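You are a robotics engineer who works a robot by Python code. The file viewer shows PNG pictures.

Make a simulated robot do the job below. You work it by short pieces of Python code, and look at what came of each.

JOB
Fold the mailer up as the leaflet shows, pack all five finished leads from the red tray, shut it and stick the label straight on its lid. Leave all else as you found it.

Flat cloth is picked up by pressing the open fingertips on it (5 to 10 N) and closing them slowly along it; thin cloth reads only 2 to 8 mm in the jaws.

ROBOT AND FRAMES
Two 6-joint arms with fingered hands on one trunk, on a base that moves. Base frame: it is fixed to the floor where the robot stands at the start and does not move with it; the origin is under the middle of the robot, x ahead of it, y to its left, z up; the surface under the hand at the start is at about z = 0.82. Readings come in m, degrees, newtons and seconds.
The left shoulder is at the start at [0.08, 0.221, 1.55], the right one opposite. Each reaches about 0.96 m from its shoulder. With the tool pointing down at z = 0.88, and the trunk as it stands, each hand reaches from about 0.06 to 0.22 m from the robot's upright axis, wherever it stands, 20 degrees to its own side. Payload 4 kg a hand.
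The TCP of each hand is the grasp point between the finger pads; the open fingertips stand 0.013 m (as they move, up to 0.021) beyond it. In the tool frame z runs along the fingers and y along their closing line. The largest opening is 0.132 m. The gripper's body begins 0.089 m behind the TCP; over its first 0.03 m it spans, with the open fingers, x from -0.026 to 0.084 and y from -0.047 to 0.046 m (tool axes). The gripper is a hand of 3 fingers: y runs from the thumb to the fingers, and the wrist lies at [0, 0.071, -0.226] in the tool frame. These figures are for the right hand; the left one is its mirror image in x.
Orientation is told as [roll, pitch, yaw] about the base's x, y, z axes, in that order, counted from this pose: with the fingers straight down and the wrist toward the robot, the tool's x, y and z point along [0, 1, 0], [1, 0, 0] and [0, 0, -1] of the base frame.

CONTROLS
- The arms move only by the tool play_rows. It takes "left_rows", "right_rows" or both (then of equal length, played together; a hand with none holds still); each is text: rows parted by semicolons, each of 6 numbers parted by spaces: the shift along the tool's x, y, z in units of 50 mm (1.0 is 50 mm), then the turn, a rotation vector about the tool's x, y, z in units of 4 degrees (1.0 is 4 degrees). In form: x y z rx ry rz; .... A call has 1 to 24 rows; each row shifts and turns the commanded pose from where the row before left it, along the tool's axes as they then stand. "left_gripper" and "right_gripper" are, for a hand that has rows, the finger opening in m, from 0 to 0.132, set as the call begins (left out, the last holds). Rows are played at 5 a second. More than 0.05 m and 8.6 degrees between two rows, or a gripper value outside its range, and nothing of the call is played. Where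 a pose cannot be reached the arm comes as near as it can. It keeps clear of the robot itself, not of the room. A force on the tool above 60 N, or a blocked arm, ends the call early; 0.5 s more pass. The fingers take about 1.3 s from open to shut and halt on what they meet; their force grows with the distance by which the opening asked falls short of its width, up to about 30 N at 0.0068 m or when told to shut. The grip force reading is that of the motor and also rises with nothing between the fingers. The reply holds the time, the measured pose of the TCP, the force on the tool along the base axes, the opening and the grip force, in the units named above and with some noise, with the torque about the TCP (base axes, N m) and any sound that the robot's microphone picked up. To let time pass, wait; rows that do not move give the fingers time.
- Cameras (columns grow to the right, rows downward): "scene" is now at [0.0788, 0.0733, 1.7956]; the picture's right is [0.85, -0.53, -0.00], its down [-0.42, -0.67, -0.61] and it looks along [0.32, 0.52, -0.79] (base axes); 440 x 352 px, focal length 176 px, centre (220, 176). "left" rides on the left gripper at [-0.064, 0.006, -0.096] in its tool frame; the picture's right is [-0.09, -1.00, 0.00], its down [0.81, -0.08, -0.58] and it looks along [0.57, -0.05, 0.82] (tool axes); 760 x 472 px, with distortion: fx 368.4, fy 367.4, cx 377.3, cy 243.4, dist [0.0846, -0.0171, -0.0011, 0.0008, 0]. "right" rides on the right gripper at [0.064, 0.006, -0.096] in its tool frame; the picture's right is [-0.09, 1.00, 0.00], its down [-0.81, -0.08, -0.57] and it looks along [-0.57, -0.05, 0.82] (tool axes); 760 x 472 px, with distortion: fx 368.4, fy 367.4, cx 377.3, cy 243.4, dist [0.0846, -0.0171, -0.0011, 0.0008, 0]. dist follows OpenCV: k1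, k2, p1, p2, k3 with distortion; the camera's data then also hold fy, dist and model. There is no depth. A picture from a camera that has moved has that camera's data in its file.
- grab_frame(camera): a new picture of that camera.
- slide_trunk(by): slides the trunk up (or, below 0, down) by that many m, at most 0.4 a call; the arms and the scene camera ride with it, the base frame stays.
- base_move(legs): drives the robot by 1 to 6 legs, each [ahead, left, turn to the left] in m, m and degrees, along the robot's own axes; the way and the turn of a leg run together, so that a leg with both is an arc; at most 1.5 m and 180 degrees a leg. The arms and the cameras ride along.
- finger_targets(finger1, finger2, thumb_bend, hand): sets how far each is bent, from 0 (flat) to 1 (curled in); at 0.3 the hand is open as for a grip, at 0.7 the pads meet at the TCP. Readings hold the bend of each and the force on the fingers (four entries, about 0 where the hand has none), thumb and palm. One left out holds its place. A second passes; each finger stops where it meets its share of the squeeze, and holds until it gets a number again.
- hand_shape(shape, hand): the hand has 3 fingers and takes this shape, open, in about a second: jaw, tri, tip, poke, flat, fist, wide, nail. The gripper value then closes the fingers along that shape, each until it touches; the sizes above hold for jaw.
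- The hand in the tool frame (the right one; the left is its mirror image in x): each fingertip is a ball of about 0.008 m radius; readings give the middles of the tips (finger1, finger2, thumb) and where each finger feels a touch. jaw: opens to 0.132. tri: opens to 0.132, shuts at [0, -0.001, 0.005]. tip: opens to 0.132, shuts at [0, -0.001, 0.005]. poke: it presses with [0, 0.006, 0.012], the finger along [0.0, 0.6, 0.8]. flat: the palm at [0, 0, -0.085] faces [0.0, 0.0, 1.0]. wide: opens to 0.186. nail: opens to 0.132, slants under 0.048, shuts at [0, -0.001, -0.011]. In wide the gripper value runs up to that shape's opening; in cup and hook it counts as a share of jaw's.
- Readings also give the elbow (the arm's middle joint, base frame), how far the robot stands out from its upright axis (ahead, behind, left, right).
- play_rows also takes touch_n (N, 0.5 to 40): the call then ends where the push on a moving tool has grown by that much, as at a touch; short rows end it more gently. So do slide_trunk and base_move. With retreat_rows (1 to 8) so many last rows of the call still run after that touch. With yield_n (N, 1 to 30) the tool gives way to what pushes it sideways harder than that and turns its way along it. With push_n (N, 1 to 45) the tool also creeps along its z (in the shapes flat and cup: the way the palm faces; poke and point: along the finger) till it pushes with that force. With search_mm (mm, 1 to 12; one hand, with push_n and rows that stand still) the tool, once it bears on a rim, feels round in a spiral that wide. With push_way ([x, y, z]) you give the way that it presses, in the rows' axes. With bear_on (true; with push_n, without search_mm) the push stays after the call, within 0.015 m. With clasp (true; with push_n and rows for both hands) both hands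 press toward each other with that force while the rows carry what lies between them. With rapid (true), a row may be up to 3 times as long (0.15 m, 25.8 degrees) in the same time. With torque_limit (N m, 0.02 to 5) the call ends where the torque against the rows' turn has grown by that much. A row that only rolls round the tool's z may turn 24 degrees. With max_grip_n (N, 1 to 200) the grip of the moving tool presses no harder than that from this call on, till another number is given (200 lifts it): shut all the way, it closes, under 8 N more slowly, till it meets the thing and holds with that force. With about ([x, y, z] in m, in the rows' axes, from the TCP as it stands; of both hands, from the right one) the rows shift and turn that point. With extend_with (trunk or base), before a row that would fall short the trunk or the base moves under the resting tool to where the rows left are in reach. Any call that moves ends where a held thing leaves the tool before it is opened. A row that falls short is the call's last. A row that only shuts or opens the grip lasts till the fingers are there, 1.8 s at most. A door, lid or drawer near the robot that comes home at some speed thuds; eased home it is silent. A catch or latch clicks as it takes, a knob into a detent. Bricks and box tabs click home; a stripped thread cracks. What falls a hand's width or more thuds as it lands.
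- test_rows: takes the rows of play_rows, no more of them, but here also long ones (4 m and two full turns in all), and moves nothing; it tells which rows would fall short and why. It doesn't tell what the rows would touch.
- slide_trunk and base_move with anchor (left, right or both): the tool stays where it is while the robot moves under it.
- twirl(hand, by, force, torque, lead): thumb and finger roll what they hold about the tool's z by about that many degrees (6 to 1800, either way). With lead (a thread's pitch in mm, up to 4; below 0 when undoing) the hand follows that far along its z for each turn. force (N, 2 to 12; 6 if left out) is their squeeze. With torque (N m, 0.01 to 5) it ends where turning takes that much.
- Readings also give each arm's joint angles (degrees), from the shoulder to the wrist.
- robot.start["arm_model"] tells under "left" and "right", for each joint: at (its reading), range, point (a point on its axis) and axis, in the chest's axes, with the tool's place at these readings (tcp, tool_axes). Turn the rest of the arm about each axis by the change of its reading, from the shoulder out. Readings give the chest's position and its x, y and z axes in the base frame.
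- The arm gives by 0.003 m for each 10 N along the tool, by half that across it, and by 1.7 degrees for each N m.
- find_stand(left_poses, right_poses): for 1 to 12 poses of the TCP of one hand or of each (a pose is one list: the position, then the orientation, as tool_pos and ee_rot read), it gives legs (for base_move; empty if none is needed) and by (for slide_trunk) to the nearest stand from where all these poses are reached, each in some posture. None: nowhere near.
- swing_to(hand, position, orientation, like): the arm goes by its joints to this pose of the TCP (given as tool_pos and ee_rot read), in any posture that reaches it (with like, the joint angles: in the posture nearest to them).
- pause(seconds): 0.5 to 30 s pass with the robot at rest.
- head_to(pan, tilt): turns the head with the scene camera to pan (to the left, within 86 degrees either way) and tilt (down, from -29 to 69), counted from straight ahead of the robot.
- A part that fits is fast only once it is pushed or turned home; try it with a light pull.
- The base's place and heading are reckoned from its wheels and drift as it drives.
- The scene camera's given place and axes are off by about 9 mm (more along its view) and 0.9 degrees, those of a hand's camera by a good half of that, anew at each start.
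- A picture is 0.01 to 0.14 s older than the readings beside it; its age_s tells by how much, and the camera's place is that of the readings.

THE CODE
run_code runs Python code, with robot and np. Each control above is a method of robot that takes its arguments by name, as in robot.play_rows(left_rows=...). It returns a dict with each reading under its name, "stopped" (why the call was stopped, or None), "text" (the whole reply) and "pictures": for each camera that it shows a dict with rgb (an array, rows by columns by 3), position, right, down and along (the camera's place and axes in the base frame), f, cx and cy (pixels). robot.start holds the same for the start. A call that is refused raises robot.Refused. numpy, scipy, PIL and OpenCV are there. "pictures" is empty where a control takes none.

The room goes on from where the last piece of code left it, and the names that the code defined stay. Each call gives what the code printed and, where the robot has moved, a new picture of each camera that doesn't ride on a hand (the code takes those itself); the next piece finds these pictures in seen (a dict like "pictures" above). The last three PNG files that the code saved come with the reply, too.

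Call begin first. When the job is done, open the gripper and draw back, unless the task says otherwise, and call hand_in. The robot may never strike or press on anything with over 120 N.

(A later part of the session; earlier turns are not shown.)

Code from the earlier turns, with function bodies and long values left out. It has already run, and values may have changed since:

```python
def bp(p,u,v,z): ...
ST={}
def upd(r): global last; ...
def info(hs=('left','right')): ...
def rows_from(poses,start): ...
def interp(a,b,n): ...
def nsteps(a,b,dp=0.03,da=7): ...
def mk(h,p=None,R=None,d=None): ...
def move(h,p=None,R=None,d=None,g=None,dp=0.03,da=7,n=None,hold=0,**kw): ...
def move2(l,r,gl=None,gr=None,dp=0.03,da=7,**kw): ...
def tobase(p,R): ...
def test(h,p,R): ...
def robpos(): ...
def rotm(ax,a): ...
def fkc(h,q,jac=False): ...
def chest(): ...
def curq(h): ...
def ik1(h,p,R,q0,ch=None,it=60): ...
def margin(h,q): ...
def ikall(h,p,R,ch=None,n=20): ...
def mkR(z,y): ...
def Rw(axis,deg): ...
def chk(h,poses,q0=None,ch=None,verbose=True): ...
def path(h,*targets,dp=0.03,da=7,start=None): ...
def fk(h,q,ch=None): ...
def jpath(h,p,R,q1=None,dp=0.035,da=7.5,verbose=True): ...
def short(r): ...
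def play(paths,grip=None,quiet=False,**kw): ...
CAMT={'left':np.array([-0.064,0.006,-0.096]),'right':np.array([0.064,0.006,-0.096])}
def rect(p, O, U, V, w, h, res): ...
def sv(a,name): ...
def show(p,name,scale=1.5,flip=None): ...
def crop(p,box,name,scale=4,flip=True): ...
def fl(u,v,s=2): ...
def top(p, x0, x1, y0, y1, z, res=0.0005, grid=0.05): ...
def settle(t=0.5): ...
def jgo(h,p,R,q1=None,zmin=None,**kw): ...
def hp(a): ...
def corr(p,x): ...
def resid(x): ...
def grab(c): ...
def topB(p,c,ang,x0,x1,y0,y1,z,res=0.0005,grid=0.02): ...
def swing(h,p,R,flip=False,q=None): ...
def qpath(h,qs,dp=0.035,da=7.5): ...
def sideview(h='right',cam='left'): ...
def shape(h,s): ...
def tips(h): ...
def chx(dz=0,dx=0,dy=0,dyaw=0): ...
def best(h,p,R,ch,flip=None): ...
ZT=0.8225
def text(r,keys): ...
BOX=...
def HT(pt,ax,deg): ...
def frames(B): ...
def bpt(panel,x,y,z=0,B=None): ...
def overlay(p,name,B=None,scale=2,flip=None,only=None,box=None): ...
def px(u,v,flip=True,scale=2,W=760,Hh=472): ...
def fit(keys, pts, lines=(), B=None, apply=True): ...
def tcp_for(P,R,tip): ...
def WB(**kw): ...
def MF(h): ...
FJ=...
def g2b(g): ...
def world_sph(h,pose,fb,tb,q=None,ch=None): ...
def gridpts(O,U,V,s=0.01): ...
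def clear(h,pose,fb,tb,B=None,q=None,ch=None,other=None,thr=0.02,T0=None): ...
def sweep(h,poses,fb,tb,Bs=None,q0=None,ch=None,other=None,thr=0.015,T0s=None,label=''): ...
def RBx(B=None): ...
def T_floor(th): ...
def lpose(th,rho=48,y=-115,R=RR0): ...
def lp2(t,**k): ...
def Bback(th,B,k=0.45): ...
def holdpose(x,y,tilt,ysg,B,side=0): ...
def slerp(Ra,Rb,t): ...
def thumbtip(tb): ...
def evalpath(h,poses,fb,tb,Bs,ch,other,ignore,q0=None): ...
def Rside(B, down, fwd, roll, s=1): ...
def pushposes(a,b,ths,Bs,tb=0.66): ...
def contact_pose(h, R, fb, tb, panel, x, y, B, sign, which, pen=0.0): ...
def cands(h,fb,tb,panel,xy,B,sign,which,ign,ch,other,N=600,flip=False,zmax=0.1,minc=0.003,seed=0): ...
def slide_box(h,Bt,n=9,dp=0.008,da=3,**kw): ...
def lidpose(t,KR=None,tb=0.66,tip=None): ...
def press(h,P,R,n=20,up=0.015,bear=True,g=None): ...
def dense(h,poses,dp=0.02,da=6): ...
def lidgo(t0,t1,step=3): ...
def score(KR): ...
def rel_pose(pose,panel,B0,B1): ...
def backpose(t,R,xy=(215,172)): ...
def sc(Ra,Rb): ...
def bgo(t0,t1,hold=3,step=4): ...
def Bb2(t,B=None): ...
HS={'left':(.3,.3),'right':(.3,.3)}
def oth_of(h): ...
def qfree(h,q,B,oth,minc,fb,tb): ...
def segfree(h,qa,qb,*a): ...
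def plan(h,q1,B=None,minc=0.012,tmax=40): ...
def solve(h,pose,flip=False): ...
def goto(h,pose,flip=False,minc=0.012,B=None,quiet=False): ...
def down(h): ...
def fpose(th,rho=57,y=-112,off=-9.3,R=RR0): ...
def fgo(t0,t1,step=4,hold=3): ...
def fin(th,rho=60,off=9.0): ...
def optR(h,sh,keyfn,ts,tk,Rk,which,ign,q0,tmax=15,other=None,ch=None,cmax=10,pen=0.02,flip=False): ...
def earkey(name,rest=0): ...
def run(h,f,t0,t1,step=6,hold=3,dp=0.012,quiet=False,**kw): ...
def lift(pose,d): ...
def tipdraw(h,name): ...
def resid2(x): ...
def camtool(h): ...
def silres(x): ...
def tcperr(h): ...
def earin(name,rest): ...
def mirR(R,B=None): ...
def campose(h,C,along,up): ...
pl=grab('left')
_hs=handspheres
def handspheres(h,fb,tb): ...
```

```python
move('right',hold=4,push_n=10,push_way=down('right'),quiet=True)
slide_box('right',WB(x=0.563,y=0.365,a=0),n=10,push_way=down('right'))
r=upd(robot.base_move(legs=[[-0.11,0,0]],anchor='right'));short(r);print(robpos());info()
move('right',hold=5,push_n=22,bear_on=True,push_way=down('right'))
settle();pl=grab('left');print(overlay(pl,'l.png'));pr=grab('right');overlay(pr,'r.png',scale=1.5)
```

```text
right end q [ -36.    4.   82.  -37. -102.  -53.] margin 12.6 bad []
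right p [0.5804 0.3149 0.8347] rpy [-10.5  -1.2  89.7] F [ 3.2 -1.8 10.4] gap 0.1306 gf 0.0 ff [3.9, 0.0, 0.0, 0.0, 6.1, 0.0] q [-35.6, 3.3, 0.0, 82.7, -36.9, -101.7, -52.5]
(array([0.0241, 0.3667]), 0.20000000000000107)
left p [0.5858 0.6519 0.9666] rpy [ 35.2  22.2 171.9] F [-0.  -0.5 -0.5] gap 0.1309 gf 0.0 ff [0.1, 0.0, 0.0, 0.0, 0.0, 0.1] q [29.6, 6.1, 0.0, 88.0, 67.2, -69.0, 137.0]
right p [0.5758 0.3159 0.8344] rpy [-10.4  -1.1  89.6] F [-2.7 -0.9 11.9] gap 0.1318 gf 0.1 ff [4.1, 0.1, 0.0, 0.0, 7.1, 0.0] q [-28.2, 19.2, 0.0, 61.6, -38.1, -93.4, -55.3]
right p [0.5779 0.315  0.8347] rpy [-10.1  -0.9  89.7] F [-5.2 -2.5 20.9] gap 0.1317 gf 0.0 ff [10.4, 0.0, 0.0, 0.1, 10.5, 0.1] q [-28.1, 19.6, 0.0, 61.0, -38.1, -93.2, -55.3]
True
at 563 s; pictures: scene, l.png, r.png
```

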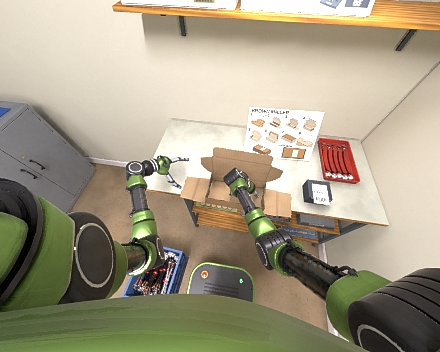

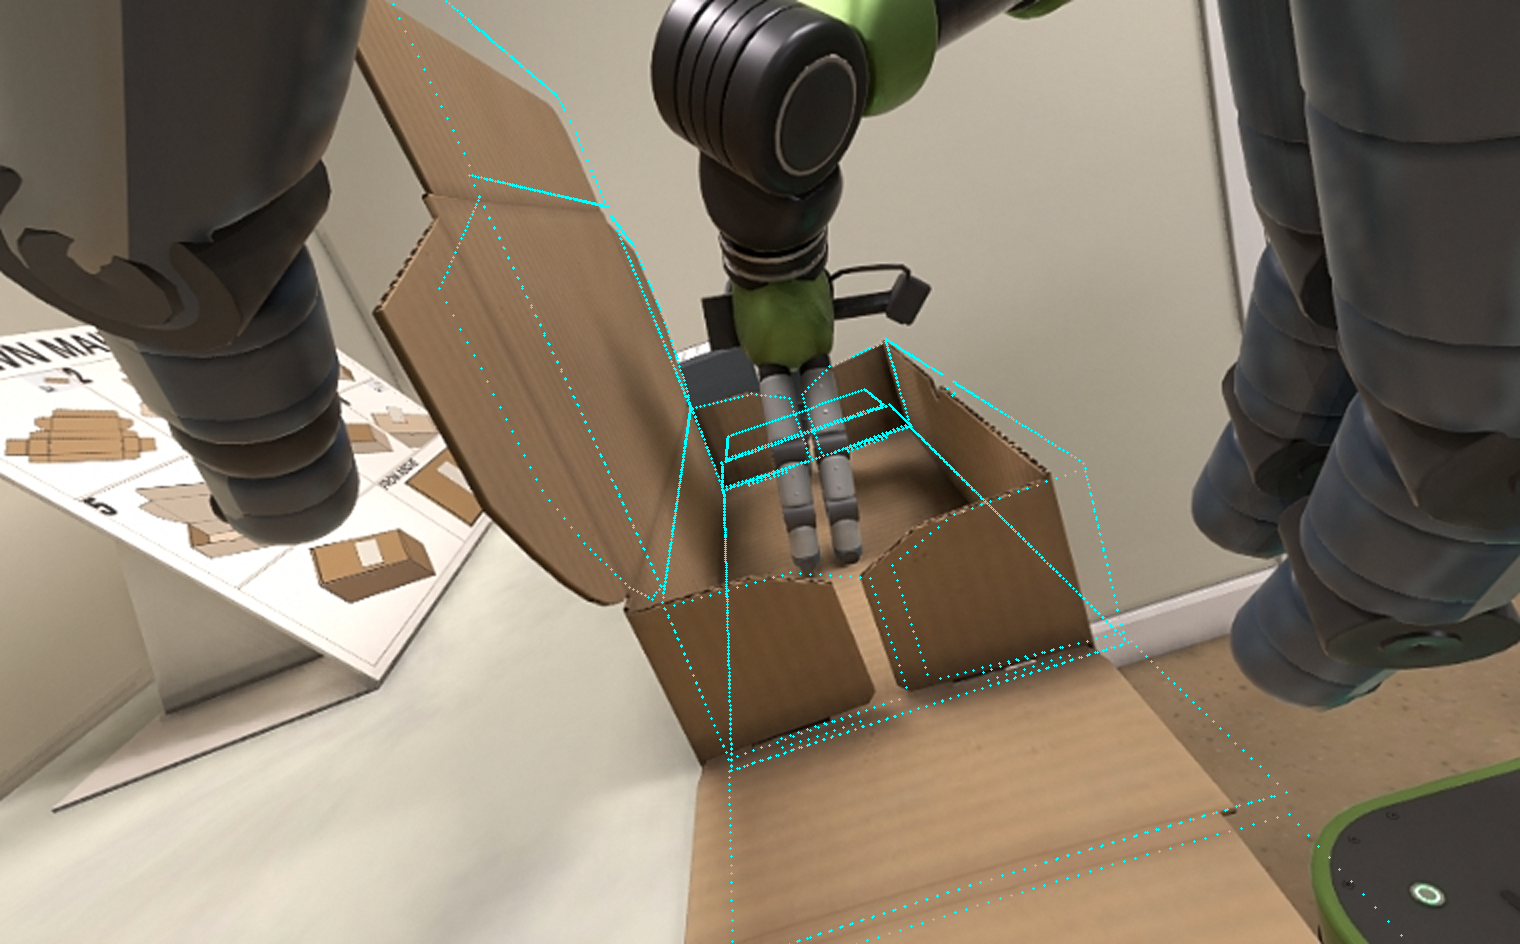

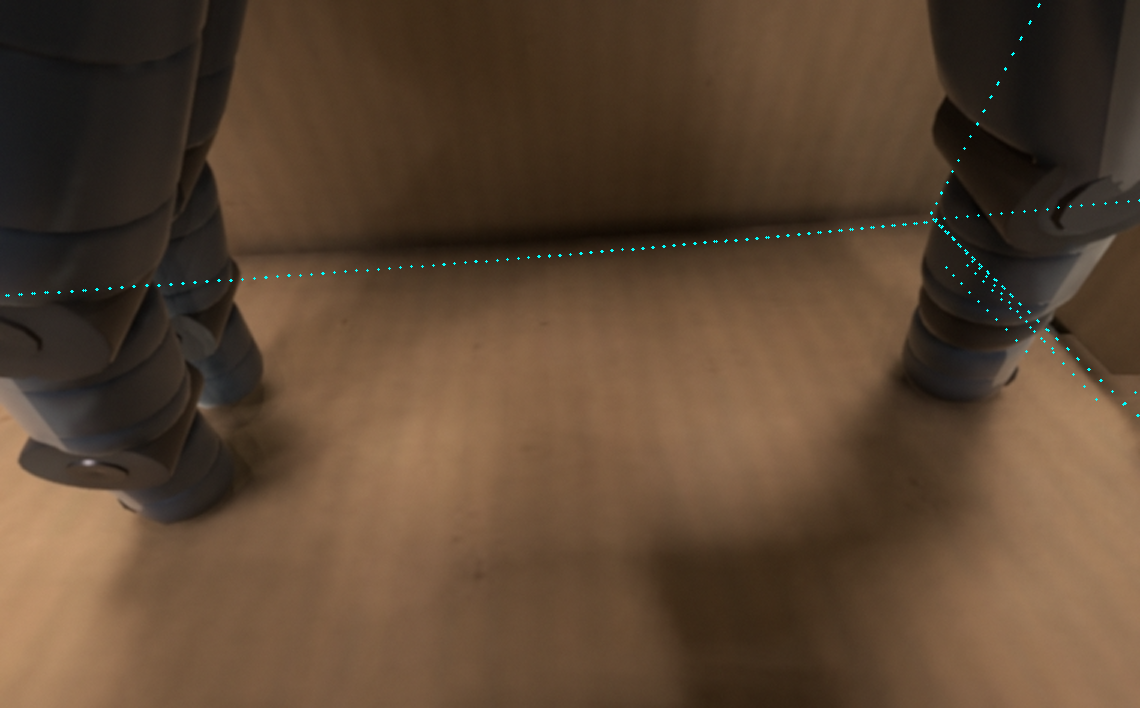

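```python
fit(['x','y','a'],[(pl,'sL',-77.5,230,px(1237,811)),(pl,'back',149.5,154,px(627,607)),(pl,'front',-148.5,154,px(1051,477)),(pl,'front',-148.5,-154,px(885,343)),(pl,'lid',298.5,147,px(428,195)),(pl,'floor',76.5,156.5,px(702,765)),(pl,'floor',-76.5,156.5,px(1095,650)),(pl,'back',149.5,-154,px(690,408))])
print('edge',bp(pl,*px(1095,660),ZT),bp(pl,*px(1320,940),ZT))
def sidekey(S,x=-60,y=212,rest=0):
    s=1 if S=='L' else -1
    def k(t): return ('s'+S,np.interp(t,[0,40],[x,x+15]),s*y,WB(**{'s'+S:t}),-1,WB(**{'s'+S:max(t,rest)}))
    return k
oth=oth_of('left');ts=[-8,0,15,35,60,90]
sL1=optR('left',('flat',0),sidekey('L'),ts,[0,90],[mkR([.85,-.35,-.3],[.4,.9,0]),mkR([.7,-.5,-.5],[.5,.8,0])],['f_tip'],['f_tip/sL','t_tip/sL','f_tip/pL','f_tip/iL'],[25,-10,90,60,-50,60],other=oth,tmax=25,cmax=8)
```

```text
{'x': 0.5699, 'y': 0.3637, 'a': -1.9685} res [ 1.8 -0.3 -1.8 -0.1  0.5  0.8  0.9  1.7 -3.9  3.3  0.6 -4.1 -0.8 -2.2  0.6  1.7]
edge [0.5004 0.5244 0.8225] [0.5051 0.6299 0.8225]
score 14.1 {'cl': np.float64(-0.0), 'ck': 't_mid/sL', 'wm': np.float64(14.943), 'mq2': np.float64(-10.025), 'q0': array([ 25., -10.,  90.,  60., -50.,  60.]), 'q1': array([ 20.406,  -9.219,  82.472,  67.943, -92.031,   1.832])}
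  z [ 1.   -0.07 -0.06] y [ 0.05  0.95 -0.29]
  z [ 0.74 -0.47 -0.48] y [ 0.53  0.85 -0.03]
at 563 s; pictures: none, as the robot has not moved
```

```python
ign=['t_tip/sL','t_tip/pL','t_tip/iL']
opts=[]
for sh,Rk,q0 in [((1.0,.66),[mkR([.8,-.2,-.5],[0.4,0,.9]),mkR([.75,-.3,-.5],[0.2,-.7,.7])],[25,-10,90,0,-70,-30]),
                 ((1.0,.66),[mkR([.9,-.2,-.2],[0.2,0.9,.3]),mkR([.7,-.5,-.5],[0.5,.8,0])],[25,-10,90,60,-50,60]),
                 ((.3,.6),[mkR([.9,-.2,-.2],[0.2,0.6,.7]),mkR([.75,-.3,-.5],[0.3,.9,.1])],[25,-10,90,40,-70,30])]:
    opts.append(optR('left',sh,sidekey('L'),ts,[0,90],Rk,['t_tip'],ign,q0,other=oth,tmax=20,cmax=8))
```

```text
score 21.6 {'cl': np.float64(0.003), 'ck': 't_tip/table', 'wm': np.float64(46.138), 'mq2': np.float64(-11.388), 'q0': array([ 25., -10.,  90.,   0., -70., -30.]), 'q1': array([-35.033, -10.785,  71.068, -78.146, -59.941,  70.001])}
  z [0.98 0.15 0.15] y [-0.02 -0.62  0.78]
  z [0.98 0.16 0.13] y [-0.   -0.62  0.78]
score 1.5 {'cl': np.float64(-0.006), 'ck': 't_tip/sL', 'wm': np.float64(30.067), 'mq2': np.float64(-13.686), 'q0': array([ 25., -10.,  90.,  60., -50.,  60.]), 'q1': array([ 22.756,  -6.124,  75.54 ,  86.07 , -84.933,  27.563])}
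  z [ 0.7   0.01 -0.72] y [-0.18  0.97 -0.16]
  z [ 0.72 -0.43 -0.54] y [ 0.12  0.86 -0.5 ]
score 17.9 {'cl': np.float64(0.002), 'ck': 't_mid/sL', 'wm': np.float64(15.814), 'mq2': np.float64(-2.715), 'q0': array([ 25., -10.,  90.,  40., -70.,  30.]), 'q1': array([ 20.49 ,   0.799,  78.517,  54.763, -99.186,  -5.972])}
  z [ 0.68 -0.67 -0.31] y [ 0.38 -0.05  0.92]
  z [ 0.67 -0.52 -0.53] y [0.69 0.69 0.2 ]
at 563 s; pictures: none, as the robot has not moved
```

```python
move('right',hold=4,push_n=12,push_way=down('right'),quiet=True)
slide_box('right',WB(x=0.572,y=0.362,a=7),n=12,da=1.5,push_way=down('right'))
move('right',hold=5,push_n=22,bear_on=True,push_way=down('right'))
settle();pl=grab('left');print(overlay(pl,'l.png'))
```

```text
right end q [-28.  19.  61. -40. -87. -63.] margin 22.9 bad []
right p [0.5869 0.315  0.8348] rpy [-10.1  -0.9  97.6] F [-2.  -0.7 10.7] gap 0.132 gf 0.0 ff [5.9, 0.0, 0.1, 0.0, 5.0, 0.0] q [-27.7, 18.9, 0.0, 62.1, -39.7, -88.3, -62.0]
right p [0.5873 0.3153 0.8343] rpy [-10.1  -1.   97.9] F [-4.7 -0.5 20.5] gap 0.1317 gf 0.0 ff [10.3, 0.1, 0.1, 0.1, 10.1, 0.1] q [-27.5, 19.2, 0.0, 61.5, -39.5, -87.9, -62.2]
True
at 568 s; pictures: scene, l.png
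```

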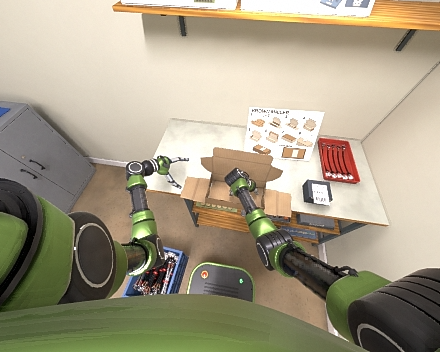

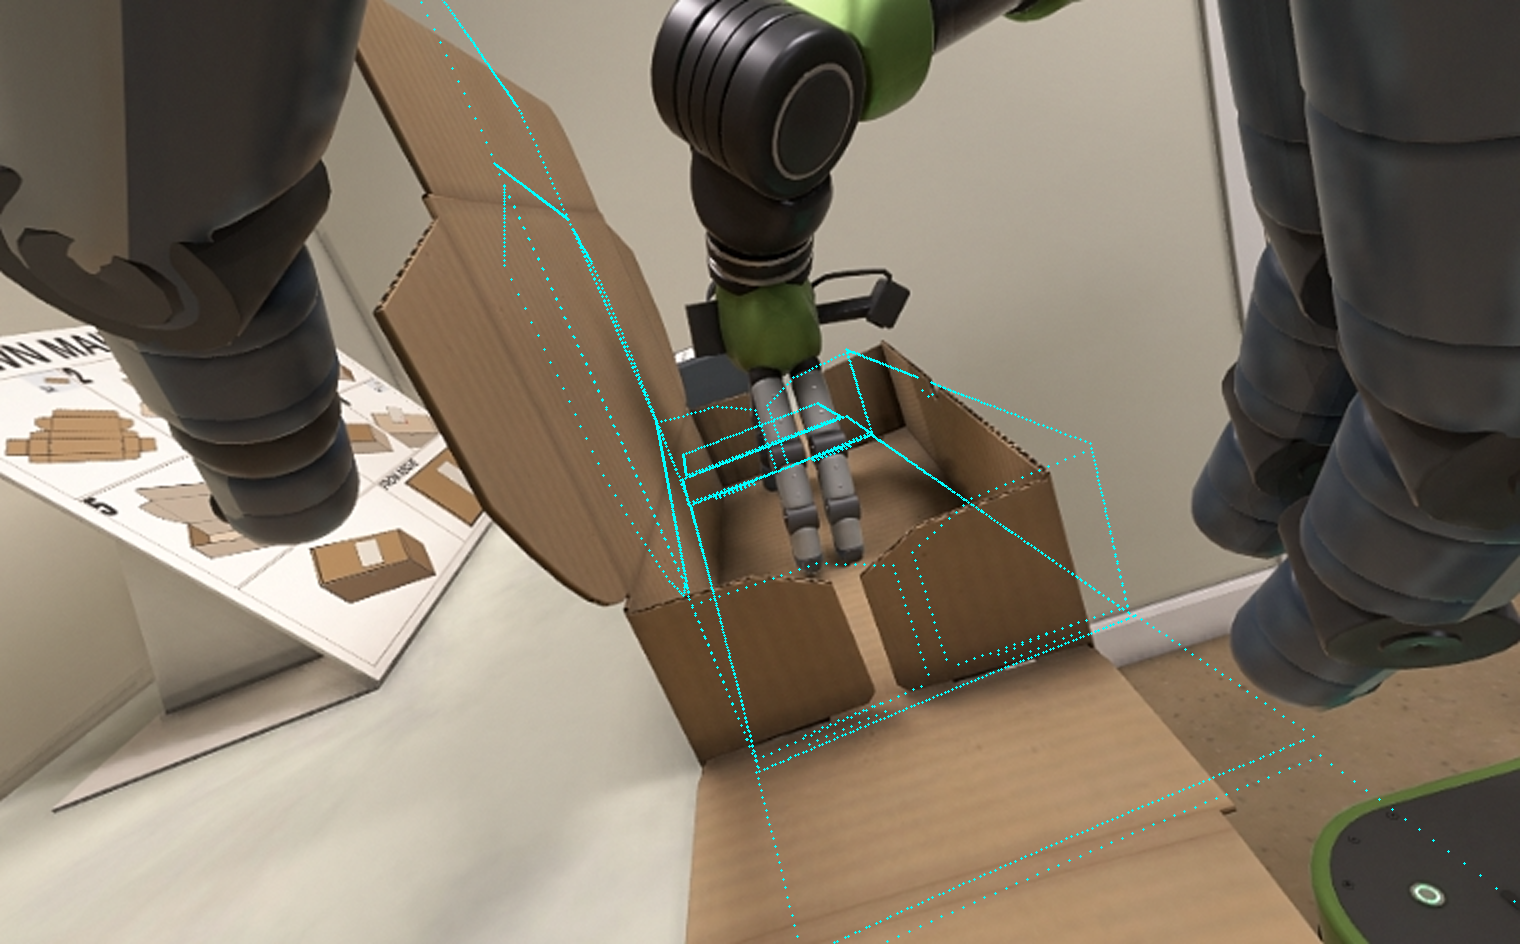

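```python
BOX.update(x=0.5699,y=0.3637,a=-1.97)
hpR=holdpose(24,-40,9,1,BOX)
move('right',d=[0,0,0.015],dp=0.005,quiet=True)
press('right',*hpR,n=10,bear=False)
slide_box('right',WB(x=0.552),n=10,dp=0.005,push_way=down('right'))
move('right',hold=5,push_n=22,bear_on=True,push_way=down('right'))
settle();pl=grab('left');print(overlay(pl,'l.png'))
```

```text
!! stopped in row 6 (right hand): the force on the tool changed by as much as was asked; the commanded pose now lies on the row's line, as far along as the tool got
right p [0.598  0.3214 0.8347] rpy [-9.1 -0.9 88.3] F [-0.9 -0.8  8.9] gap 0.1321 gf 0.0 ff [4.1, 0.0, 0.1, 0.0, 5.5, 0.0] q [-27.7, 24.4, 0.0, 53.8, -37.5, -92.6, -53.8]
right end q [-29.  22.  57. -37. -94. -54.] margin 21.2 bad []
right p [0.5822 0.3222 0.8348] rpy [-9.6 -0.9 88.2] F [3.4 0.5 9. ] gap 0.1315 gf 0.0 ff [2.9, 0.0, 0.0, 0.0, 6.6, 0.1] q [-28.7, 21.3, 0.0, 58.5, -37.5, -94.2, -53.5]
right p [0.5843 0.3217 0.8341] rpy [-9.6 -1.2 88.2] F [ 1.1 -1.6 21.5] gap 0.1315 gf 0.1 ff [9.8, 0.1, 0.1, 0.0, 11.4, 0.0] q [-28.6, 21.6, 0.0, 57.9, -37.3, -93.9, -53.5]
True
at 578 s; pictures: scene, l.png
```

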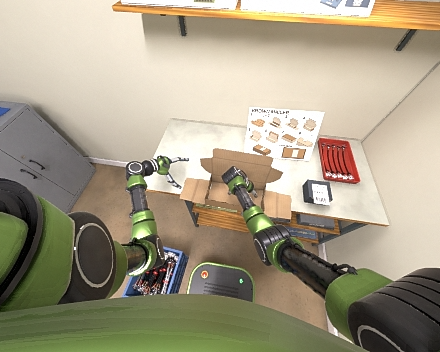

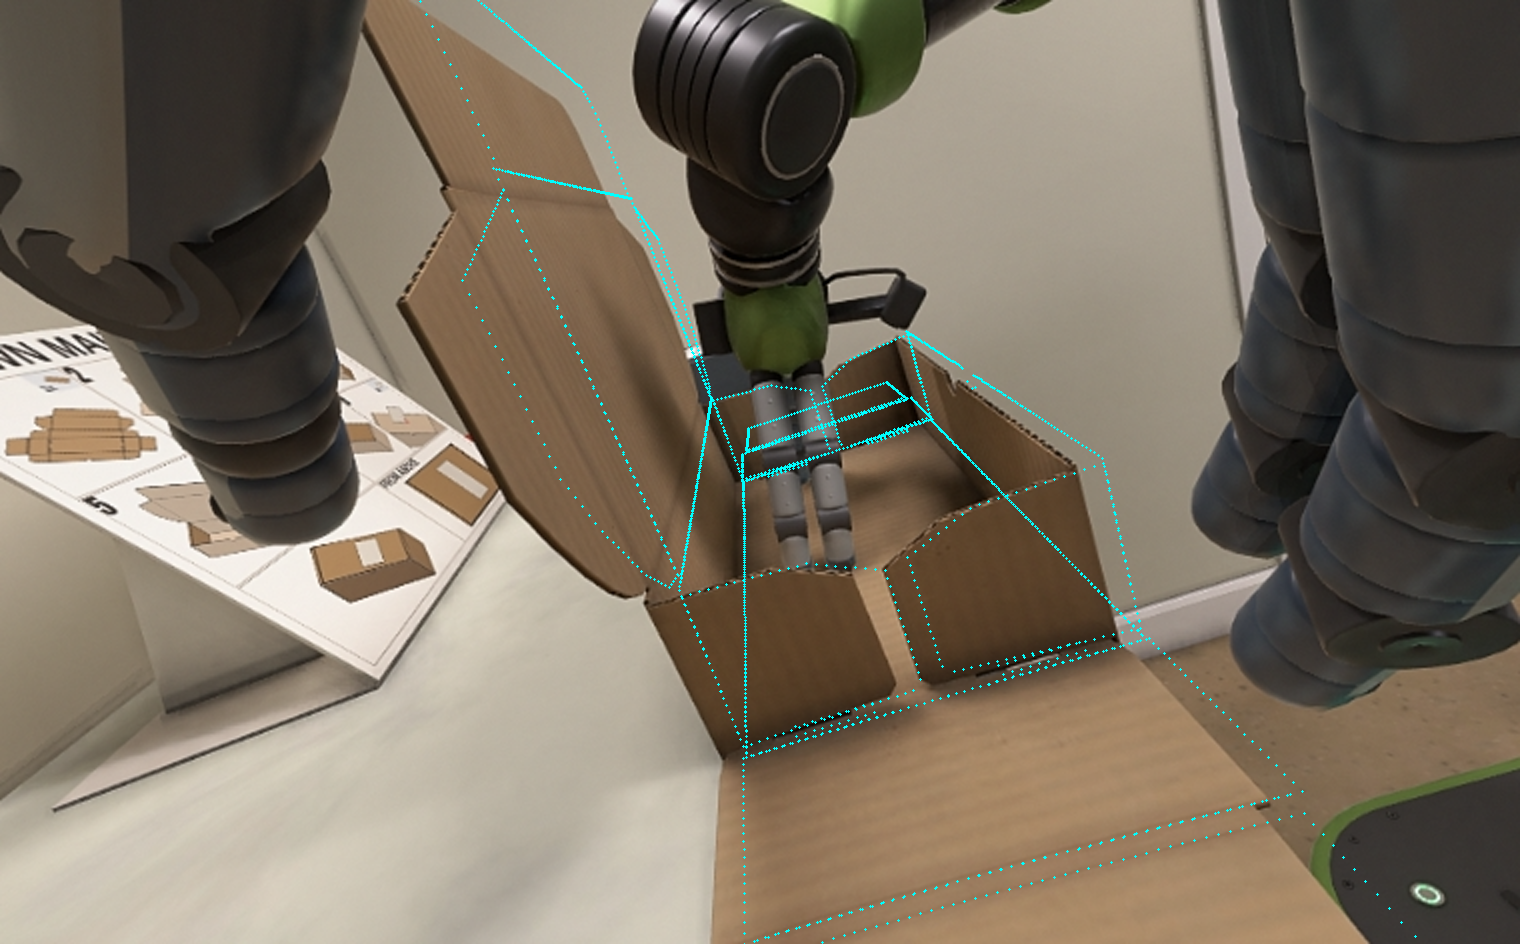

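```python
fit(['x','y','a','back'],[(pl,'sL',-77.5,230,px(1271,804)),(pl,'back',149.5,154,px(647,601)),(pl,'front',-148.5,154,px(1078,468)),(pl,'front',-148.5,-154,px(903,337)),(pl,'lid',298.5,147,px(444,188)),(pl,'floor',76.5,156.5,px(724,759)),(pl,'floor',-76.5,156.5,px(1120,641)),(pl,'back',149.5,-154,px(711,400))])
_o=oth_of('left');oth=(_o[0],_o[1]+0.025,_o[2])
sL1=optR('left',(.3,.6),sidekey('L',x=-61),ts,[0,90],opts[2].Rk,['t_tip'],ign,opts[2].q0,other=oth,tmax=20,cmax=8)
sL2=optR('left',(1.0,.66),sidekey('L',x=-61),ts,[0,90],[mkR([.95,-.1,-.1],[0.1,-.3,.9]),mkR([.9,-.1,-.3],[0.1,-.7,.6])],['t_tip'],ign,[0,-10,90,-30,-70,20],other=oth,tmax=20,cmax=8)
for f,sh in ((sL1,(.3,.6)),(sL2,(1,.66))): sweep('left',[f(t) for t in ts],*sh,[f.B(t) for t in ts],q0=f.q0,other=_o,thr=0.02)
```

```text
{'x': 0.5579, 'y': 0.3633, 'a': -2.9676, 'back': 87.8402} res [ 2.4 -0.1 -1.1  1.6 -0.2  0.8  0.2  2.1  0.3  0.2 -0.2 -1.  -1.6 -3.   3.5  0.7]
score 18.2 {'cl': np.float64(0.002), 'ck': 'f_prox/iL', 'wm': np.float64(15.165), 'mq2': np.float64(-2.827), 'q0': array([ 24.649,  -2.269,  72.78 ,  35.295, -72.22 , -75.237]), 'q1': array([ 22.124,  -0.231,  77.837,  56.124, -99.835, -10.601])}
  z [ 0.66 -0.68 -0.32] y [ 0.39 -0.05  0.92]
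  z [ 0.7  -0.54 -0.48] y [0.68 0.7  0.21]
score 25.1 {'cl': np.float64(0.005), 'ck': 't_tip/eFL', 'wm': np.float64(49.342), 'mq2': np.float64(-16.658), 'q0': array([  0., -10.,  90., -30., -70.,  20.]), 'q1': array([-32.506, -16.165,  81.733, -68.569, -55.234,  53.883])}
  z [ 0.99  0.12 -0.01] y [ 0.08 -0.62  0.78]
  z [ 0.99  0.1  -0.  ] y [ 0.07 -0.62  0.78]
 left q [25, -2, 73, 35, -74, -77] -> [22, 0, 78, 56, -100, -11] margin 15 minq2 -3 bad [] | t_tip/sL 0@3, f_prox/iL 2@3, t_mid/sL 2@5, t_mid/pL 4@1, t_tip/pL 4@1, f_tip/iL 5@4, t_tip/eFL 5@5, t_mid/eFL 6@5, t_mid/front 6@5, t_mid/iL 7@1, palm/iL 7@3, t_tip/iL 7@1, f_mid/iL 8@3, t_tip/front 8@5, t_tip/table 12@2, t_prox/sL 15@5, t_prox/front 17@5, t_prox/eFL 18@5, t_prox/pL 18@5, t_prox/iL 18@5, box/iL 20@2
 left q [-24, -13, 64, -82, -46, 69] -> [-33, -16, 82, -69, -55, 54] margin 49 minq2 -17 bad [] | t_tip/sL 0@3, t_tip/eFL 5@5, t_mid/sL 5@5, t_mid/eFL 8@5, t_mid/front 10@5, f_prox/front 11@5, t_tip/pL 11@1, t_tip/table 12@2, f_mid/front 12@5, t_tip/front 12@5, f_prox/sL 12@5, f_prox/eFL 12@4, t_mid/pL 13@1, f_mid/sL 13@5, f_mid/eFL 13@4, f_prox/pL 15@5, f_prox/iL 15@5, t_prox/sL 16@5, t_tip/iL 16@1, f_mid/pL 16@5, f_mid/iL 16@5, t_mid/iL 17@1, t_prox/eFL 18@5, t_prox/front 18@5
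at 578 s; pictures: none, as the robot has not moved
```

```python
move('left',d=[-0.03,0.02,0.02],quiet=True)
upd(robot.finger_targets(hand='left',finger1=1.0,finger2=1.0,thumb_bend=0.3));settle(0.5)
upd(robot.finger_targets(hand='left',thumb_bend=0.66));settle(0.5);print(tips('left'),last['left_finger forces']);HS['left']=(1.0,.66)
st=lift(sL2(-10),[-0.045,0,0])
goto('left',st)
print(tcperr('left'))
pl=grab('left');overlay(pl,'l0.png',scale=1.5)
```

```text
[[-0.0116 -0.0223 -0.0442]
 [ 0.0121 -0.0217 -0.0446]
 [ 0.0003 -0.0159  0.0037]] [0.1, 0.0, 0.0, 0.0, 0.0, 0.0]
left n 7 min [0.4545 0.6444 0.8251] max [0.5451 0.6593 0.9554]
left n 27 min [0.4159 0.5675 0.7824] max [0.469  0.719  0.8209]
left p [0.4595 0.5664 0.8166] rpy [ 88.5 -51.4 -85.3] F [ 0.5 -1.   0.3] gap 0.0346 gf 0.0 ff [0.0, 0.0, 0.1, 0.0, 0.0, 0.0] q [-31.6, -18.1, 0.0, 68.1, -79.5, -51.0, 71.9]
[ 0.0003 -0.0009  0.0015]
at 591 s; pictures: scene, l0.png
```

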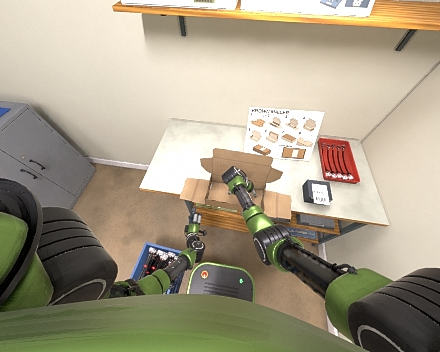

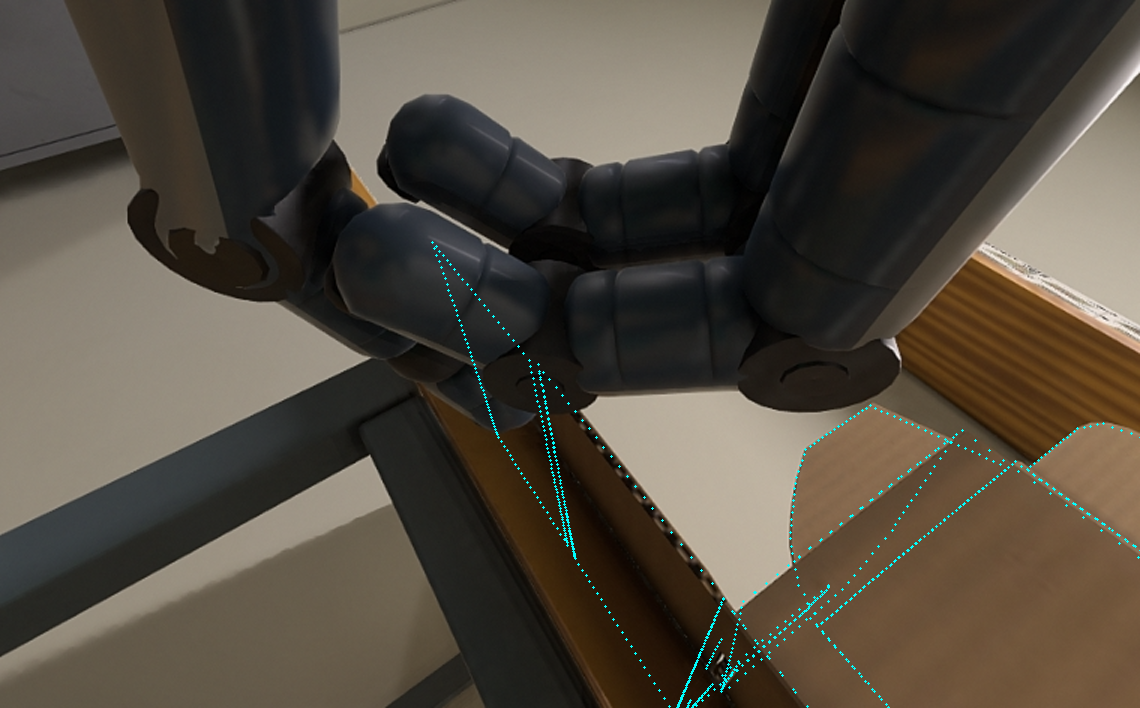

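```python
FJ[-1]=[.027,-.042,-.005,-.034,-.022,-.044]
def sk(t): return contact_pose('left',sL2.Rk[0],1.0,.66,'sL',np.interp(t,[0,40],[-63,-62]),212,WB(sL=t),-1,['t_tip'])
tt=[-10,0,20,40,60,75,88];sweep('left',[sk(t) for t in tt],1.0,.66,[WB(sL=max(t,0)) for t in tt],other=oth_of('left'))
move('left',*sk(-10),dp=0.008,touch_n=3)
run('left',sk,-10,45,step=5)
run('left',sk,45,80,step=5)
pl=grab('left');overlay(pl,'l0.png',B=WB(sL=80),scale=1.5);print(tips('left'))
```

```text
left q [-24, -13, 64, -82, -46, 69] -> [-35, -18, 83, -68, -58, 55] margin 47 minq2 -19 bad [] | t_tip/sL 0@2, t_mid/sL 5@6, t_tip/eFL 6@6, t_tip/front 8@6, t_mid/eFL 10@6, t_mid/front 10@6, f_mid/sL 10@3, f_mid/front 10@6, f_mid/eFL 11@5, f_tip/sL 11@3, t_tip/pL 11@1, f_tip/front 12@6, f_tip/eFL 12@5, t_mid/pL 14@1, f_prox/front 14@4, f_prox/eFL 14@4
left p [0.5037 0.5633 0.8188] rpy [ 89.5 -51.4 -85.6] F [-0.1 -0.7  0. ] gap 0.0346 gf 0.1 ff [0.0, 0.0, 0.0, 0.1, 0.0, 0.0] q [-25.8, -12.7, 0.0, 63.8, -82.1, -47.1, 70.3]
left p [0.5032 0.56   0.8656] rpy [ 88.7 -51.  -84.9] F [-0.4  1.5 -0.9] gap 0.0331 gf 1.0 ff [0.0, 0.1, 0.0, 0.0, 2.0, 0.1] q [-27.0, -18.1, 0.0, 78.9, -72.8, -50.4, 57.1]
mean [-0.32  0.86 -1.76] [ 0.79 -0.14 22.07]
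left p [0.5011 0.5328 0.888 ] rpy [ 88.7 -51.5 -85.1] F [-0.1  2.2 -2.1] gap 0.0324 gf 0.4 ff [0.0, 0.0, 0.0, 0.0, 1.9, 0.0] q [-33.3, -18.8, 0.0, 84.1, -67.9, -56.7, 54.2]
mean [-0.14  1.6  -1.84] [ 0.55 -0.22 22.55]
[[-0.0123 -0.0204 -0.0442]
 [ 0.0121 -0.0217 -0.0446]
 [-0.0001 -0.0186  0.0018]]
at 599 s; pictures: scene, l0.png
```

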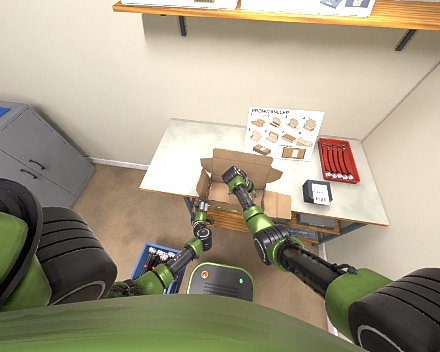

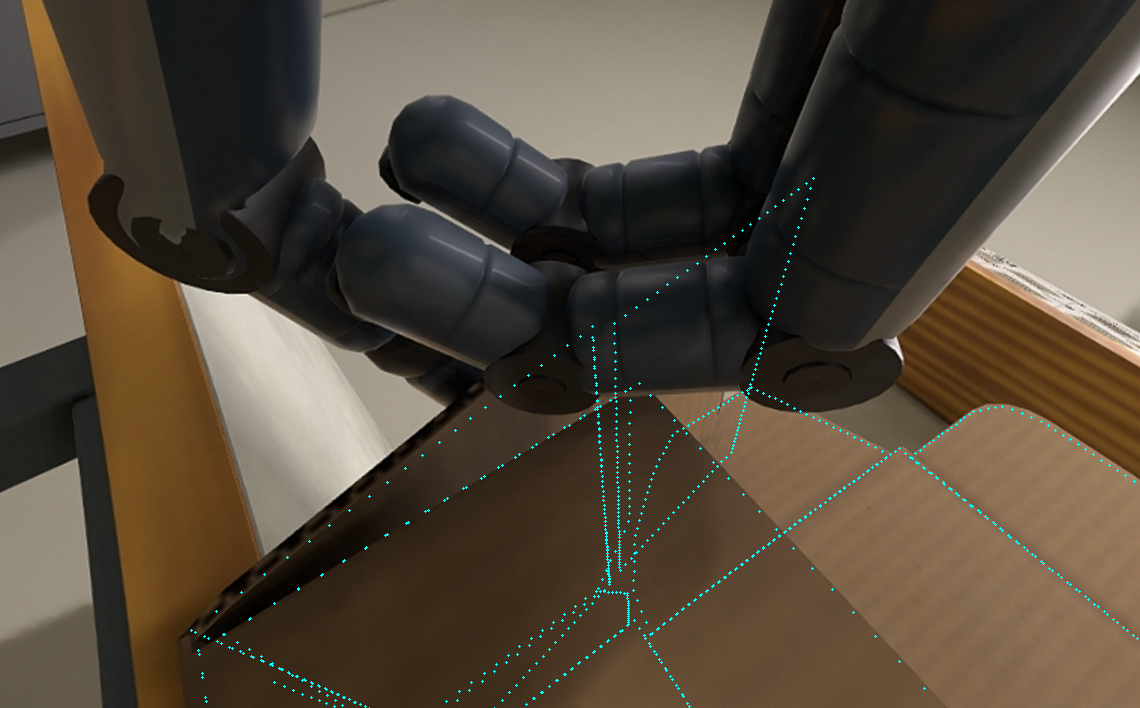

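```python
run('left',sk,80,93,step=3);settle(6);print(MF('left'),tips('left')[2])
pl=grab('left');overlay(pl,'l0.png',B=WB(sL=88),scale=1.5);pr=grab('right');overlay(pr,'r.png',B=WB(sL=88),scale=1.5)
run('left',sk,93,40,step=6)
pl=grab('left');overlay(pl,'l1.png',B=WB(sL=62),scale=1.5)
move('left',d=[-0.05,0,0],quiet=True)
```

```text
left p [0.5027 0.5193 0.8924] rpy [ 89.2 -51.4 -85.8] F [-0.2  1.4 -0.2] gap 0.0324 gf 1.2 ff [0.0, 0.0, 0.0, 0.1, 1.7, 0.0] q [-36.4, -17.8, 0.0, 83.7, -67.6, -59.5, 55.4]
mean [-0.04  1.59 -1.34] [ 0.82 -0.23 22.23]
[ 0.09  2.14 -1.18] [-0.0003 -0.0168  0.0019]
left p [0.5043 0.5596 0.8654] rpy [ 88.4 -51.  -85.1] F [-0.6 -0.6  0.4] gap 0.0317 gf 0.0 ff [0.0, 0.0, 0.1, 0.0, 0.0, 0.0] q [-26.5, -18.2, 0.0, 78.8, -72.9, -49.7, 56.9]
mean [-0.14 -0.03 -0.39] [ 0.9  -0.68 22.1 ]
at 611 s; pictures: scene, l0.png, r.png, l1.png
```

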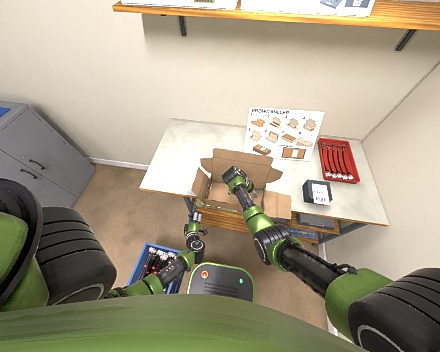

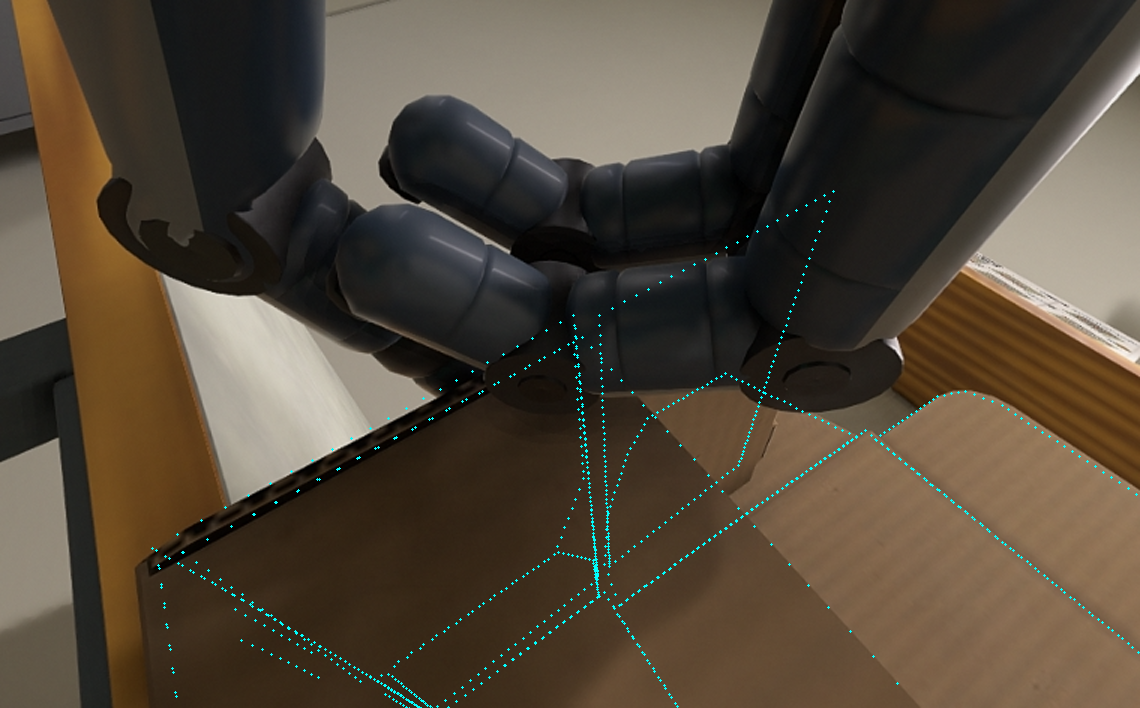

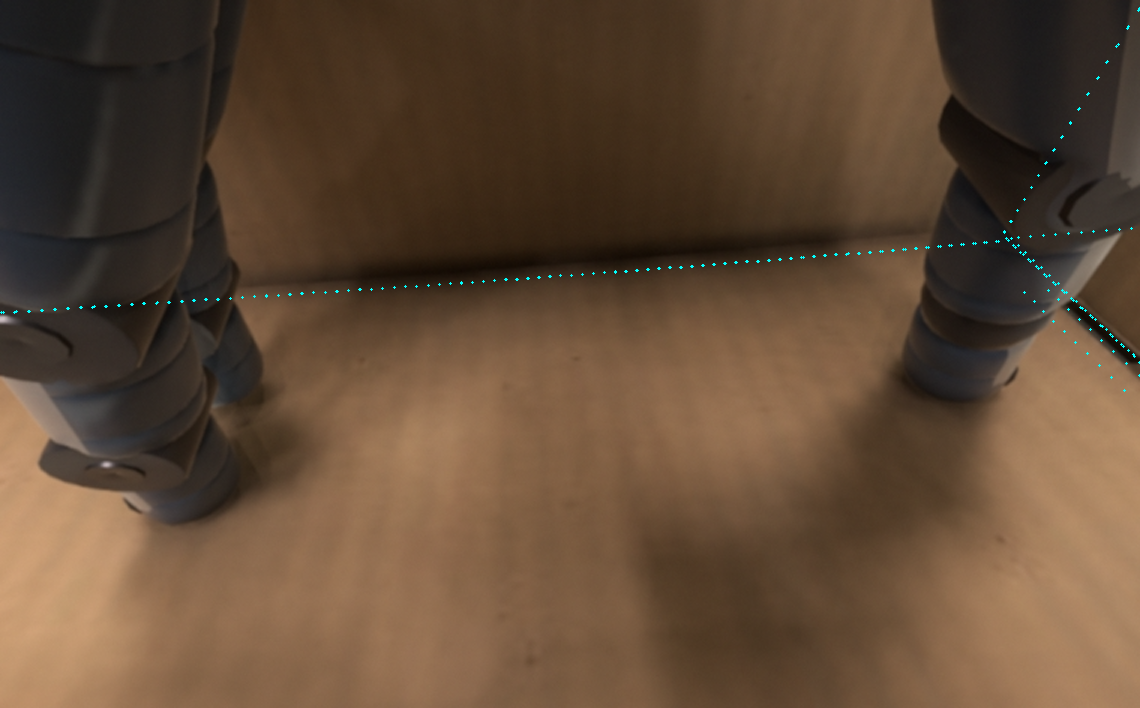

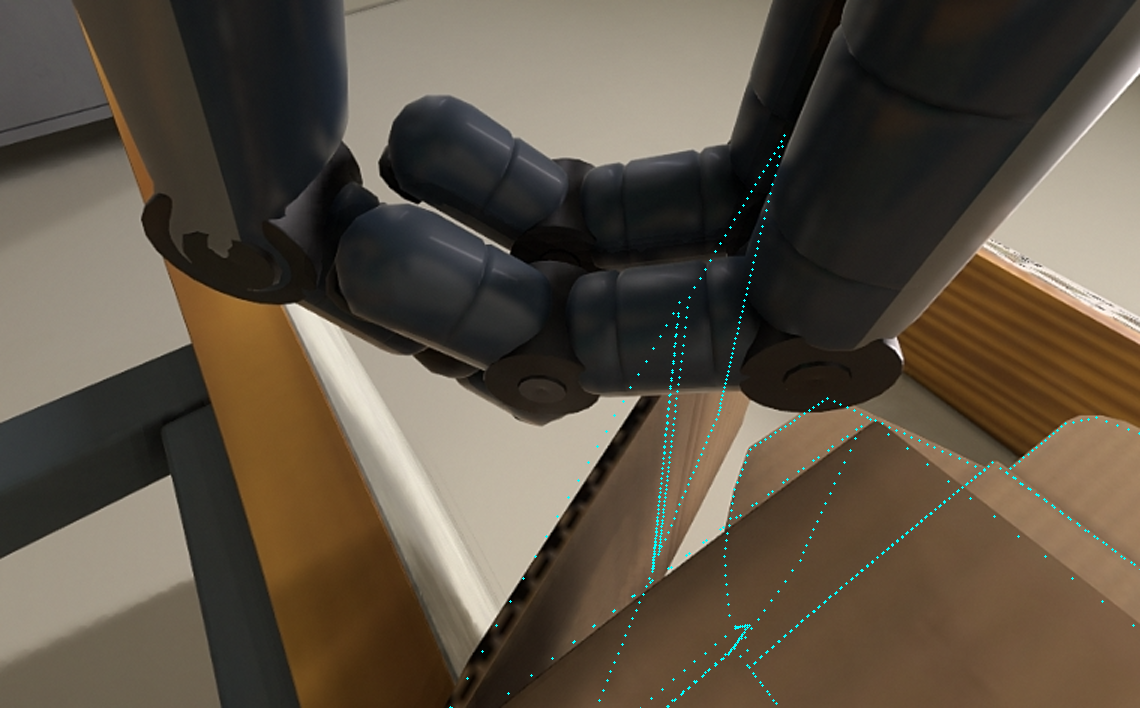

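```python
BOX['sL']=65
move('left',d=[-0.02,0.02,0.03],quiet=True)
upd(robot.finger_targets(hand='left',thumb_bend=0.3));shape('left','jaw');settle(1.0);HS['left']=(.3,.3);print(tips('left'))
move('right',d=[0,0,0.03],dp=0.008,quiet=True)
pa=path('right',(ST['right'][0]+[-0.02,0,0.06],Rw([0,1,0],-8)@ST['right'][1]));sweep('right',pa,.3,.3,BOX,other=oth_of('right'));play({'right':pa},quiet=True)
goto('right',([0.50,0.13,0.98],mkR([.6,0,-.8],[0.3,1,0])))
hpL=holdpose(20,40,9,-1,BOX)
goto('left',lift(hpL,[-0.01,0,0.08]))
sweep('left',path('left',hpL),.3,.3,BOX)
press('left',*hpL,n=22)
settle();pr=grab('right');overlay(pr,'r.png')
```

```text
[[-0.0128  0.0736  0.0055]
 [ 0.0117  0.0733  0.0046]
 [-0.0007 -0.0748  0.0037]]
 right q [-29, 17, 71, -39, -100, -57] -> [-32, 12, 84, -41, -104, -57] margin 11 minq2 12 bad [] | 
right n 7 min [0.5014 0.1312 0.9165] max [0.5584 0.2888 0.9764]
right p [0.498  0.1309 0.9816] rpy [-35.9  -8.1  79.2] F [-0.5  0.4 -0.2] gap 0.1314 gf 0.0 ff [0.1, 0.1, 0.1, 0.0, 0.0, 0.1] q [-10.5, -15.7, 0.0, 120.5, -42.5, -88.4, -57.9]
Traceback (most recent call last):
  File "code102", line 9, in <module>
    goto('left',lift(hpL,[-0.01,0,0.08]))
    ~~~~^^^^^^^^^^^^^^^^^^^^^^^^^^^^^^^^^
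  File "code66", line 48, in goto
    pose=mk(h,*pose);q1=solve(h,pose,flip);W=plan(h,q1,B,minc)
                                             ~~~~^^^^^^^^^^^^^
  File "code66", line 41, in plan
    assert best,'no plan'
           ^^^^
AssertionError: no plan
at 620 s; pictures: scene
```

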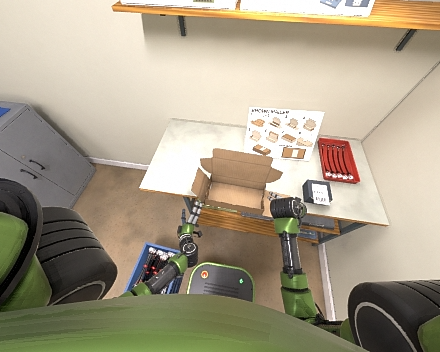

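```python
info();print(qfree('left',curq('left'),BOX,oth_of('left'),0.012,.3,.3),clear('left',ST['left'],.3,.3,BOX,curq('left')))
q1=solve('left',lift(hpL,[-0.01,0,0.08]));print(q1,qfree('left',q1,BOX,oth_of('left'),0.012,.3,.3))
pa=path('left',(ST['left'][0]+[0.02,0.06,0.14],Rw([0,1,0],25)@ST['left'][1]));sweep('left',pa,.3,.3,BOX,other=oth_of('left'),thr=0.03)
```

```text
left p [0.4336 0.5779 0.8941] rpy [ 88.5 -51.  -85. ] F [-0.3 -0.5  0. ] gap 0.1316 gf 0.0 ff [0.0, 0.1, 0.1, 0.1, 0.1, 0.1] q [-33.3, -30.0, 0.0, 91.5, -70.5, -55.6, 58.2]
right p [0.498  0.1309 0.9816] rpy [-35.9  -8.1  79.2] F [-0.5  0.4 -0.2] gap 0.1314 gf 0.0 ff [0.1, 0.1, 0.1, 0.0, 0.0, 0.1] q [-10.5, -15.7, 0.0, 120.5, -42.5, -88.4, -57.9]
False {}
[ -30.1957   19.0999   75.5753  -39.1299 -103.9305  -66.3551] True
 left q [-27, -32, 100, -63, -53, 44] -> [-3, -32, 133, -30, -74, -18] margin 14 minq2 -35 bad [] |
at 620 s; pictures: none, as the robot has not moved
```

```python
_qfree=qfree
def qfree(h,q,B,oth,minc,fb,tb):
    s=1 if h=='left' else -1
    if q[1]<np.interp(s*q[0],[-20,0],[-40,-25]): return False
    ps=fk(h,q);cp,cR=chest()
    C,r,n=world_sph(h,ps,fb,tb,q)
    if (C[:,0]+r).max()>1.09 or (C[:,1]-r).min()<-0.44: return False
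    if ((C[:,0]+r>0.85)&(C[:,2]+r>1.33)).any(): return False
    L_=(C[:-9]-cp)@cR
    if ((L_[:,0]<0.2)&(np.abs(L_[:,1])<0.3)).any(): return False
    if clear(h,ps,fb,tb,B,q,None,None,minc): return False
    if oth is not None:
        D=np.linalg.norm(C[:,None]-oth[0][None],axis=2)-r[:,None]-oth[1][None]
        if D.min()<0.03: return False
    return True
goto('left',lift(hpL,[-0.01,0,0.08]))
sweep('left',path('left',hpL),.3,.3,BOX)
press('left',*hpL,n=22)
settle();pr=grab('right');overlay(pr,'r.png')
```

```text
left n 7 min [0.4567 0.5639 0.9007] max [0.5277 0.5769 0.9181]
left n 4 min [0.4674 0.4845 0.9298] max [0.5117 0.5371 0.9572]
left n 7 min [0.4824 0.4025 0.9099] max [0.5786 0.4661 0.9381]
left p [0.5761 0.4005 0.9194] rpy [  9.2  -1.1 -92.9] F [ 0.5  0.6 -0.3] gap 0.1317 gf 0.0 ff [0.0, 0.0, 0.0, 0.0, 0.0, 0.1] q [-30.6, 18.5, 0.0, 77.0, -39.4, -104.6, -66.2]
 left q [-30, 19, 71, -39, -100, -64] -> [-30, 23, 57, -38, -92, -57] margin 15 minq2 19 bad [] | f_tip/floor 0@2, t_tip/floor 0@2, f_tip/table 1@2, t_tip/table 1@2
!! stopped in row 6 (left hand): the force on the tool changed by as much as was asked; the commanded pose now lies on the row's line, as far along as the tool got
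left p [0.585  0.4021 0.8337] rpy [  9.2  -1.1 -93. ] F [-3.1  1.9 21.4] gap 0.1319 gf 0.1 ff [9.6, 0.1, 0.0, 0.1, 11.8, 0.1] q [-29.7, 22.8, 0.0, 56.1, -38.0, -91.1, -56.9]
at 632 s; pictures: scene, r.png
```

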